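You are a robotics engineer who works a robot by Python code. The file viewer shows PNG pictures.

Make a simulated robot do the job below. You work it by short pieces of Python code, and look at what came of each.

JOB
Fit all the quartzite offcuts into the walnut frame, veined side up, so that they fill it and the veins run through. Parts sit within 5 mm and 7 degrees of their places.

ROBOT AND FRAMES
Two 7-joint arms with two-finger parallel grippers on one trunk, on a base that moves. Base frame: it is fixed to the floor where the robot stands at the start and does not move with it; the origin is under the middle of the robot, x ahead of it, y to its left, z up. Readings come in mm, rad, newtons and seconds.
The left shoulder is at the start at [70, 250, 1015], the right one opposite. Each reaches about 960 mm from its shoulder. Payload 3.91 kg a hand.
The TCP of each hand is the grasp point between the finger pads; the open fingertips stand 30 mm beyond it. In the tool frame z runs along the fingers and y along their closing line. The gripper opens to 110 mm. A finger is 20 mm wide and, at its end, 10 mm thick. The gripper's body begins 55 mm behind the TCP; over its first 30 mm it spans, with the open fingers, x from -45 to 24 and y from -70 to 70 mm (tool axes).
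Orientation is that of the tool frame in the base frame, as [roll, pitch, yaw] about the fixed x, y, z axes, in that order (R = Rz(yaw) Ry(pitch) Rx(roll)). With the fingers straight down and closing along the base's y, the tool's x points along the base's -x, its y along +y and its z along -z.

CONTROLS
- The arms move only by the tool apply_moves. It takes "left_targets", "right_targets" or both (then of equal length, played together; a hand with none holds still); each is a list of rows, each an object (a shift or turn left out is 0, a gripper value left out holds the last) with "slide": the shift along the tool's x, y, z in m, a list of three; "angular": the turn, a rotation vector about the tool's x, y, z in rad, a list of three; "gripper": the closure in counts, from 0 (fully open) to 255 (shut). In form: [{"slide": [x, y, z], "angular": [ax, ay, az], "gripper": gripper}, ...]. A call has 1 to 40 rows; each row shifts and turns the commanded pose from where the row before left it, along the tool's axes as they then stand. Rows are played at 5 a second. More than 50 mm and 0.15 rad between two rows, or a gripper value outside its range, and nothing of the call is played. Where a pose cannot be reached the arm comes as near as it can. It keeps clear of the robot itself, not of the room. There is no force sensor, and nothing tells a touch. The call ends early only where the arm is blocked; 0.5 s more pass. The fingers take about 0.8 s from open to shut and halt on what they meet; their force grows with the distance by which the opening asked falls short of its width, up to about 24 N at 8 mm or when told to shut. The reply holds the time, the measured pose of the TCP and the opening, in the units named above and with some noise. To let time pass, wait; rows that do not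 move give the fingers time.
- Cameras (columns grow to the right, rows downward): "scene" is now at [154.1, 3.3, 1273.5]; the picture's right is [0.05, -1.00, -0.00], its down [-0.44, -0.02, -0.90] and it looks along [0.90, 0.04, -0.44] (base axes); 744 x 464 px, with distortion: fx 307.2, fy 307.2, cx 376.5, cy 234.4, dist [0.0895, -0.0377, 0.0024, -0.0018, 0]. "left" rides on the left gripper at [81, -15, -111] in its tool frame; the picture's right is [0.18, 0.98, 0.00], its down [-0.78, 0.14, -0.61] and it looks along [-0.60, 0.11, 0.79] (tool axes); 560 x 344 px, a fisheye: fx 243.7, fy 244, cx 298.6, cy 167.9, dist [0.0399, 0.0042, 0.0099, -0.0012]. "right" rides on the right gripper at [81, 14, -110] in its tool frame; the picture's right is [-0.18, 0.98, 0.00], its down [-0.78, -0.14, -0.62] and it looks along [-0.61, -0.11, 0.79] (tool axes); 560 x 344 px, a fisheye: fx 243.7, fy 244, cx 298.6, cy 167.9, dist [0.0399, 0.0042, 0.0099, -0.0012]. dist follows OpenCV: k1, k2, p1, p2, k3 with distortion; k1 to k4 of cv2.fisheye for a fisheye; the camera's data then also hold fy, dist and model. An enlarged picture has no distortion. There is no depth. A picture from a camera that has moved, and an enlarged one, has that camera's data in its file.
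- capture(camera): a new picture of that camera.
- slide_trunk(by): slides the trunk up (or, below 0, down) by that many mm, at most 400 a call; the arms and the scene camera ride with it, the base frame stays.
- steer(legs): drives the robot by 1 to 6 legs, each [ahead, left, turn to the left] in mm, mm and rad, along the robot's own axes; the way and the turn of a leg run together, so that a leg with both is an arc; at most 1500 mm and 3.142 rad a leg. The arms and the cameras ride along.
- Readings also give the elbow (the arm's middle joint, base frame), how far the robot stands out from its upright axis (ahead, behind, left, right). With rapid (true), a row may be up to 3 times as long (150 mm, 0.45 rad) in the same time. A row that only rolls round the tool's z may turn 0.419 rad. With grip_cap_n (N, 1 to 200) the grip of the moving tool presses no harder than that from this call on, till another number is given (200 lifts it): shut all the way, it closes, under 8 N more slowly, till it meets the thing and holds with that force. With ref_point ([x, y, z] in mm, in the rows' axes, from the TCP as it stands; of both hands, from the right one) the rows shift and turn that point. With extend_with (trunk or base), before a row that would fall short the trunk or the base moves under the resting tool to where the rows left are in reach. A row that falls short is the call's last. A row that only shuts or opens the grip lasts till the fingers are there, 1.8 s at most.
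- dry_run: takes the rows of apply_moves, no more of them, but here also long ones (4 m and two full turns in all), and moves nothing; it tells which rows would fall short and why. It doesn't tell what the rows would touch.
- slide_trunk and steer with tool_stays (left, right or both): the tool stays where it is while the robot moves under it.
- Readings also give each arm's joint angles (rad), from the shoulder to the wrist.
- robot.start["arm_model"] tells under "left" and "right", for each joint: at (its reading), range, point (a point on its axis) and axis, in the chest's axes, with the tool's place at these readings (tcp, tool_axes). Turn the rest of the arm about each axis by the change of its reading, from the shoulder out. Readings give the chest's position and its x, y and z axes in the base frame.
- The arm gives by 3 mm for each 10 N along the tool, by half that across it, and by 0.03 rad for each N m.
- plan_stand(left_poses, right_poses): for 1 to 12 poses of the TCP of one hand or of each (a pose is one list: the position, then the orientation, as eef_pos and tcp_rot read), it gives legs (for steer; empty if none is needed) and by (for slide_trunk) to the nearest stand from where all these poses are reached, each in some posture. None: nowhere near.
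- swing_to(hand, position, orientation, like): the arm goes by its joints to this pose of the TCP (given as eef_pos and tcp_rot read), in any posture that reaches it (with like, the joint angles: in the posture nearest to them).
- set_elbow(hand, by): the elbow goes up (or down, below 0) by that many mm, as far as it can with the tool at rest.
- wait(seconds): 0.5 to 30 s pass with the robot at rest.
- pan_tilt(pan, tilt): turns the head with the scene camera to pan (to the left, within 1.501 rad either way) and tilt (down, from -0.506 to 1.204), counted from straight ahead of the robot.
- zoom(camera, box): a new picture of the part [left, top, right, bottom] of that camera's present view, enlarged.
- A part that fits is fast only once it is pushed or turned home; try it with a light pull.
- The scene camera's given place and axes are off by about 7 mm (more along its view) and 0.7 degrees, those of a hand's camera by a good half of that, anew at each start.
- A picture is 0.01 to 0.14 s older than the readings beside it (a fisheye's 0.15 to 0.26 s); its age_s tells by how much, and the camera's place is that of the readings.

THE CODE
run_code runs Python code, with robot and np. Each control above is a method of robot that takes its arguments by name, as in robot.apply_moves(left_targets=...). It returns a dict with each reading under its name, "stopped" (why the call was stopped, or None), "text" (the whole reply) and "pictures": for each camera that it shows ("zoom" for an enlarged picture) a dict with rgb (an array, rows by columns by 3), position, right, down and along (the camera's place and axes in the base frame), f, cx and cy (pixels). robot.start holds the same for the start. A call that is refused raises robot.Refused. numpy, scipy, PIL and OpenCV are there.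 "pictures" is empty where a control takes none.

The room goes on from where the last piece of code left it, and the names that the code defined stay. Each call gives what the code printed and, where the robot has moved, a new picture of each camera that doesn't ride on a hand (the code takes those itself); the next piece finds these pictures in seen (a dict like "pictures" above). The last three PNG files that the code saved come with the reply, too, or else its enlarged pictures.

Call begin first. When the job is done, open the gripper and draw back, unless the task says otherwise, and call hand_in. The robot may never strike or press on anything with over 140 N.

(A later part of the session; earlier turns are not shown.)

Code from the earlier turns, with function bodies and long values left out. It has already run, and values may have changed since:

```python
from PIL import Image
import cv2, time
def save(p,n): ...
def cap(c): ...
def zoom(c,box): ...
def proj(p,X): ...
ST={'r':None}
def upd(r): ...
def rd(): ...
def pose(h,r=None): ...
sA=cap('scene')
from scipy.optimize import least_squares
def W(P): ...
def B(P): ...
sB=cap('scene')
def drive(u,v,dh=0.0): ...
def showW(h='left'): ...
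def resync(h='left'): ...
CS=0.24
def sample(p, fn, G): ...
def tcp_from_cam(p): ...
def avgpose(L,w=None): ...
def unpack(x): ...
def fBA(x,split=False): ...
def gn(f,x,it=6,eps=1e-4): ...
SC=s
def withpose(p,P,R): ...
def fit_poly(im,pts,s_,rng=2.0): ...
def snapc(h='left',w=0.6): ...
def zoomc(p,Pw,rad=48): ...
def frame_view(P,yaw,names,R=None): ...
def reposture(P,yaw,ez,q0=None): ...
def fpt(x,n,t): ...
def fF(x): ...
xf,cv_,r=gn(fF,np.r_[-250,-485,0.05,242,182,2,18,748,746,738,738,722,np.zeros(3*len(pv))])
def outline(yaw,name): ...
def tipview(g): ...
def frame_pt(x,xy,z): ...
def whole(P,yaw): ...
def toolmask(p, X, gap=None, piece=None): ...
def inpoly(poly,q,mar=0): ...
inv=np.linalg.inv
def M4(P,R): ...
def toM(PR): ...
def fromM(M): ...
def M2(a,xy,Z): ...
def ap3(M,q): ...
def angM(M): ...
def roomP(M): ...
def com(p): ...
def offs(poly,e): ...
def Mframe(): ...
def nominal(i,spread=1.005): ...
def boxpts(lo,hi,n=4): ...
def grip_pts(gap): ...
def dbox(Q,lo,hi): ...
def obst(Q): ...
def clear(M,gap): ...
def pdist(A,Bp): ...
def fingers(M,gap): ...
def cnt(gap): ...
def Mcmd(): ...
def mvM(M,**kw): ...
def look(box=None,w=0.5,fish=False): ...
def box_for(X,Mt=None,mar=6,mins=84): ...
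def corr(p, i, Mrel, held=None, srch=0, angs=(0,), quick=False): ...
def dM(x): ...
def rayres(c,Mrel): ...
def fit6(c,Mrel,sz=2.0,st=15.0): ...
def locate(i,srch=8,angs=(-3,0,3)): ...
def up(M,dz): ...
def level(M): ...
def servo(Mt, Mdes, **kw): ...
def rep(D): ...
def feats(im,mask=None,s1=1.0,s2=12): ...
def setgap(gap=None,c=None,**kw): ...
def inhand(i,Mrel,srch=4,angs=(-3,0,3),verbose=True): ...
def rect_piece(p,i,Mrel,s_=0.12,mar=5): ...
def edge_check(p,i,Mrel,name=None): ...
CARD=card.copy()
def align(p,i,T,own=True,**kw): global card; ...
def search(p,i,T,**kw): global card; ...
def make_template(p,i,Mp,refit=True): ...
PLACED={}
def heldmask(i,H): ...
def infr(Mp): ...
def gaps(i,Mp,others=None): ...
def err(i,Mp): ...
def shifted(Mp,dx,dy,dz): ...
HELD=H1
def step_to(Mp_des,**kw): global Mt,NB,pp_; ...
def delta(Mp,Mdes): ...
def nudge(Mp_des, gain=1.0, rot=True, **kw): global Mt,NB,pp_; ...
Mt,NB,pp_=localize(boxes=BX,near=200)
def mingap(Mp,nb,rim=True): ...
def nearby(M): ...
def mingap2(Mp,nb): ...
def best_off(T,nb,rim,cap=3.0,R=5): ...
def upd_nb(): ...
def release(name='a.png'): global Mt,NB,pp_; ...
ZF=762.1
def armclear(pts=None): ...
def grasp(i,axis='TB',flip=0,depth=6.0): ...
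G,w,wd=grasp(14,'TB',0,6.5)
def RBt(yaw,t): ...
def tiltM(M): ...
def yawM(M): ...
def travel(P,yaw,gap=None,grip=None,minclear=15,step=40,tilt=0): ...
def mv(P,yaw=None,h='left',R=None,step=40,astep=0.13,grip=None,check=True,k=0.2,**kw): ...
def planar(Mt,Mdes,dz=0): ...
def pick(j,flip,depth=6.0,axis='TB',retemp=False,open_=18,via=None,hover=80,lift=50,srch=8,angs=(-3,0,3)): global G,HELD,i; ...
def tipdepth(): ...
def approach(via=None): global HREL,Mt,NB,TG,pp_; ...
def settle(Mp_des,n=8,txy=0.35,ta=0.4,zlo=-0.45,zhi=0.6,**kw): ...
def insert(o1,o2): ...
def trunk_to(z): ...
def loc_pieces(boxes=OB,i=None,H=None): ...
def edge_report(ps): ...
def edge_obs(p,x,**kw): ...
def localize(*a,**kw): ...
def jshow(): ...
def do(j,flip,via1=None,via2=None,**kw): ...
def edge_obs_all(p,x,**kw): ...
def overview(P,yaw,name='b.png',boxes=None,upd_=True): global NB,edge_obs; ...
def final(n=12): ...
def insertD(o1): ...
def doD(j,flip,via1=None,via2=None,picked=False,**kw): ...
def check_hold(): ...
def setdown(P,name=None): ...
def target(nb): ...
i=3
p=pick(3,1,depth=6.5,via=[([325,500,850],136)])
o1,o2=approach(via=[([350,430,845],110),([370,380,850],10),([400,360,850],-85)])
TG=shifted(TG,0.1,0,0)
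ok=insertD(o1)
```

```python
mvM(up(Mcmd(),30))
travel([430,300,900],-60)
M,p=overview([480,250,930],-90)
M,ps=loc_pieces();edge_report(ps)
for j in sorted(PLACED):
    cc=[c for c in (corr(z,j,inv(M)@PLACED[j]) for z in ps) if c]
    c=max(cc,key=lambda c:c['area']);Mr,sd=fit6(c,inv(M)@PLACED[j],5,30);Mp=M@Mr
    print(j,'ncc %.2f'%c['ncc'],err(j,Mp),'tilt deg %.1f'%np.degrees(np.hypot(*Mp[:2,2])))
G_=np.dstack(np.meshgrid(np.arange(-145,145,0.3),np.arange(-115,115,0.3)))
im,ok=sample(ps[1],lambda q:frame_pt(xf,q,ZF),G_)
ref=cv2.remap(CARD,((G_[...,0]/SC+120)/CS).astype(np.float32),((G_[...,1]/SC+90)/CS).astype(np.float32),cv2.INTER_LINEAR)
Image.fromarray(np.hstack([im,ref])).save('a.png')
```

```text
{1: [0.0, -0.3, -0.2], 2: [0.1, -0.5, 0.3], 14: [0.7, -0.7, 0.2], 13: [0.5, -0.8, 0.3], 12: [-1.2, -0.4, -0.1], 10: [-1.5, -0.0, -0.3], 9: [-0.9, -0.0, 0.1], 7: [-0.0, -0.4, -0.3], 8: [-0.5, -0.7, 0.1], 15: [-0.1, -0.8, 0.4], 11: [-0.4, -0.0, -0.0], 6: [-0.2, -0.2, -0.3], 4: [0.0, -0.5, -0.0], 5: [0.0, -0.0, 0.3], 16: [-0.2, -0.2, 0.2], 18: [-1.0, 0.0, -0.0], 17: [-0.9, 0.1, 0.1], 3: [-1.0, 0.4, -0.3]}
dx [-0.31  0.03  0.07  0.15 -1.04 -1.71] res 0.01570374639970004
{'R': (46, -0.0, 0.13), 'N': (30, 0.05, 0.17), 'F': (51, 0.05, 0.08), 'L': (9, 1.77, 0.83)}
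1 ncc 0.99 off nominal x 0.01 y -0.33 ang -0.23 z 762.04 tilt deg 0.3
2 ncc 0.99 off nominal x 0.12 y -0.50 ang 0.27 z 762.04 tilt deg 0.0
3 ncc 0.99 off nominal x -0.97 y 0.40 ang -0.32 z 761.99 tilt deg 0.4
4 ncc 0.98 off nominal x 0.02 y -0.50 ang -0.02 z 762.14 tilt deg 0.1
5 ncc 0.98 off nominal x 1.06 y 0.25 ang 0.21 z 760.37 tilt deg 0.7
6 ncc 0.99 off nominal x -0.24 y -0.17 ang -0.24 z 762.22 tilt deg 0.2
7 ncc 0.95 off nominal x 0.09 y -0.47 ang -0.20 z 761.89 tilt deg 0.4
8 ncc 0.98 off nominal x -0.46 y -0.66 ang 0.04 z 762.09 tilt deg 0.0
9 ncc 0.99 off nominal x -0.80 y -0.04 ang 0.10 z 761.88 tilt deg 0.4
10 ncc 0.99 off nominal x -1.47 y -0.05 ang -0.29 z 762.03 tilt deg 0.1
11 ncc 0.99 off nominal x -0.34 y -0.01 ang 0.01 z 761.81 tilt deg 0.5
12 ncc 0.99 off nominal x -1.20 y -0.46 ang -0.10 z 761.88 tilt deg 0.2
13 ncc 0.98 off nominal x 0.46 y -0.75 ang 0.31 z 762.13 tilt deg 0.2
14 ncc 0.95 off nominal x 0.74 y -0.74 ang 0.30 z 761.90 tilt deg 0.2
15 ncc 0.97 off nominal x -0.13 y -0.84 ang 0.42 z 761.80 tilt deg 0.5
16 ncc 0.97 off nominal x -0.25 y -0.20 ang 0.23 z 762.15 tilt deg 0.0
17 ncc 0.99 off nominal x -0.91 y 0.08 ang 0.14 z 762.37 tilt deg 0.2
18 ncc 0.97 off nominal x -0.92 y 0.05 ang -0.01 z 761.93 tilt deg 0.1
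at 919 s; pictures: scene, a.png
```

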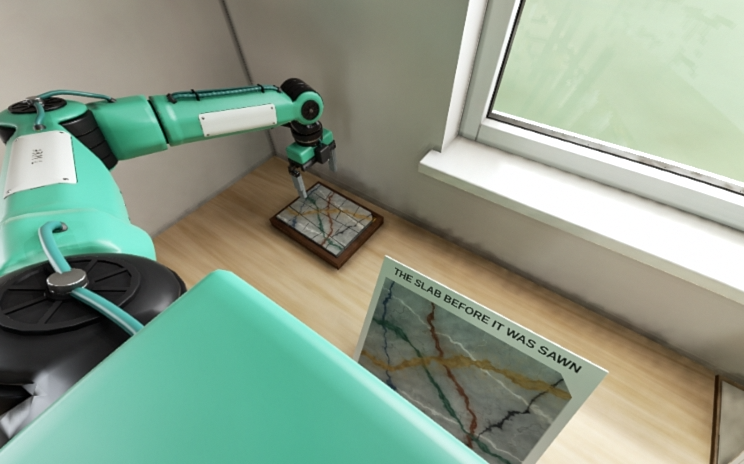

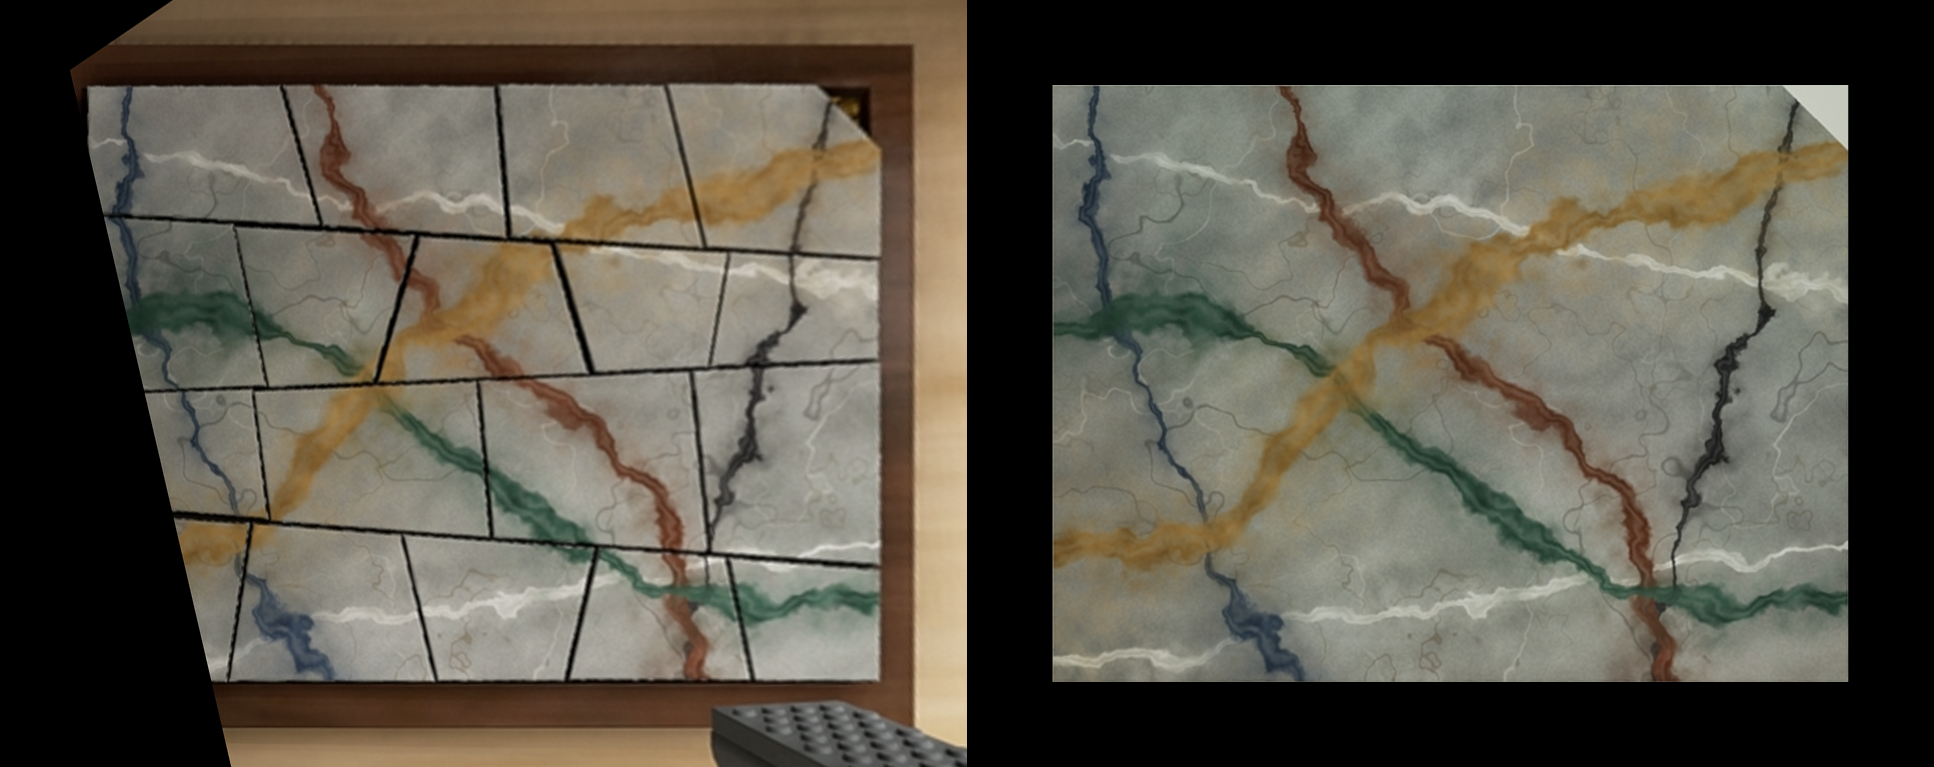

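```python
travel([430,200,1000],0,grip=0);travel([400,110,1130],0)
upd(robot.slide_trunk(by=float(1313-ST['r']['chest position'][2])));resync()
r=drive(-445,-379);resync();showW();showW('right')
travel(roomP(Mcmd())+[30,-20,90],0)
robot.pan_tilt(pan=0.73,tilt=0.85);sF=cap('scene')
Image.fromarray(np.hstack([sB['rgb'],sF['rgb']])).save('a.png')
uv=proj(sF,B([486,254,760]))[0];save(zoom('scene',[uv[0]-65,uv[1]-40,uv[0]+65,uv[1]+41]),'b.png')
robot.pan_tilt(pan=0.0,tilt=0.85);sG=cap('scene')
Image.fromarray(np.hstack([sA['rgb'],sG['rgb']])).save('c.png')
```

```text
robot at [-449.69 -380.86    0.  ] -0.011216384910387234
left tcp [  12.7    11.75 1207.2 ] yaw -0.33 zaxis [-0.0, -0.001, -1.0] gap 110.0 elbow [-257.8   251.31 1304.4 ] q [1.388, 1.318, -1.119, 2.1, 1.67, -1.829, 0.785] chest [-443.28 -378.7  1314.9 ] t 928.7
right tcp [ -40.81 -672.74 1302.5 ] yaw -0.39 zaxis [-0.0, -0.001, -1.0] gap 110.2 elbow [-178.43 -979.99 1329.5 ] q [1.6, 1.084, -1.028, 2.211, -1.196, 2.007, -1.925] chest [-443.28 -378.7  1314.9 ] t 928.7
at 932 s; pictures: scene, a.png, b.png, c.png
```

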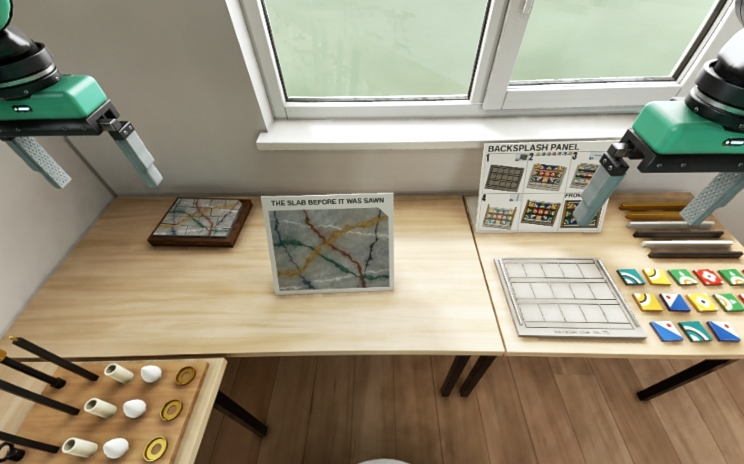

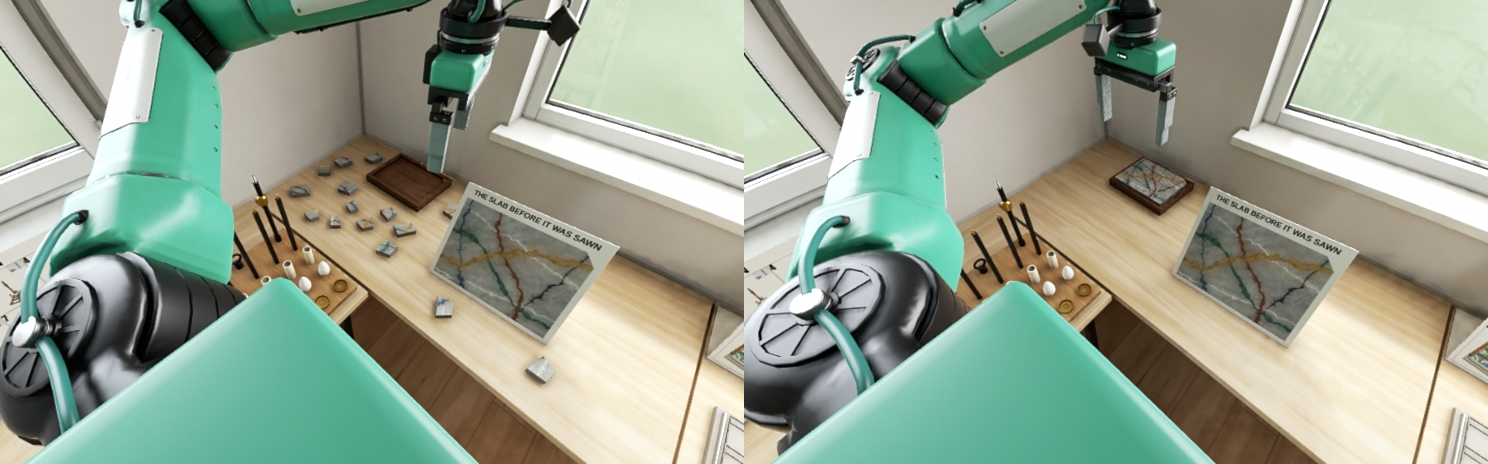

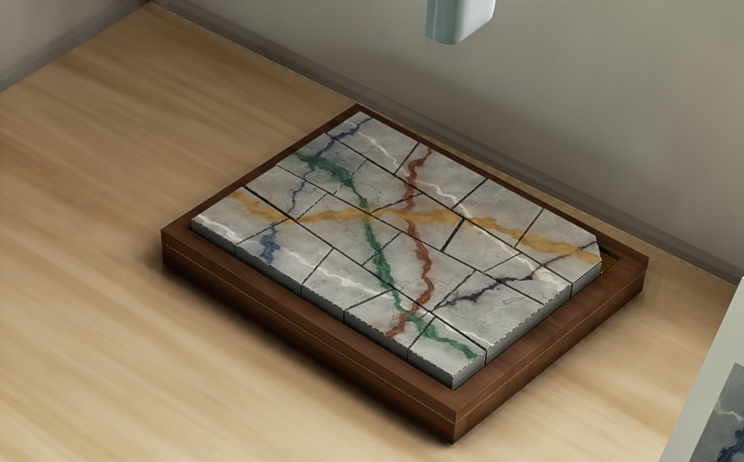

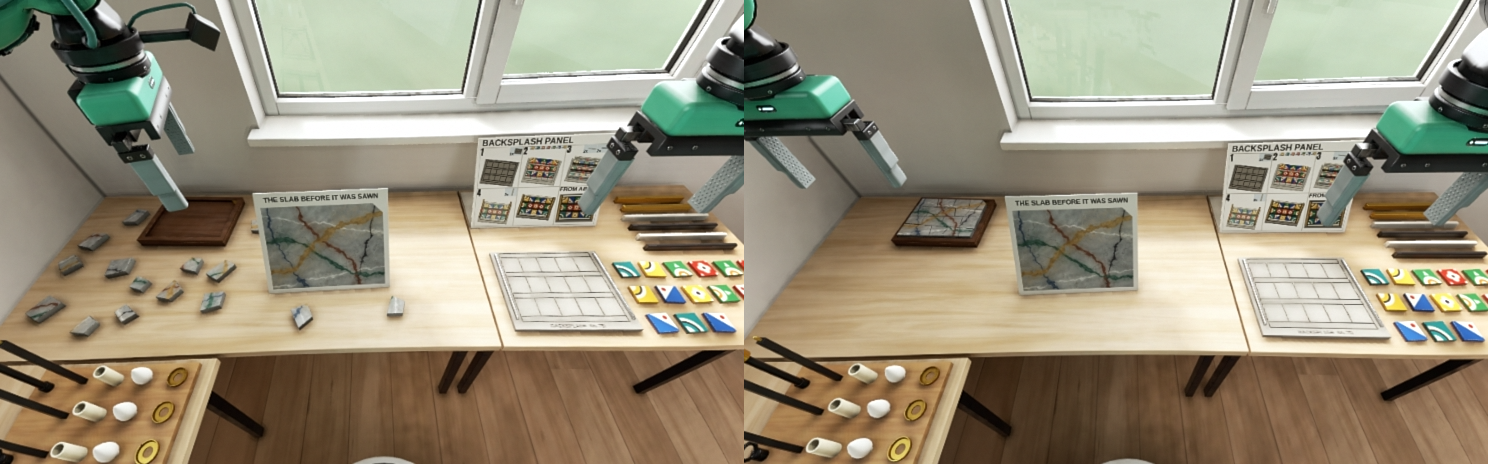

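Request:
hand_in()

```text
Handed in.
```

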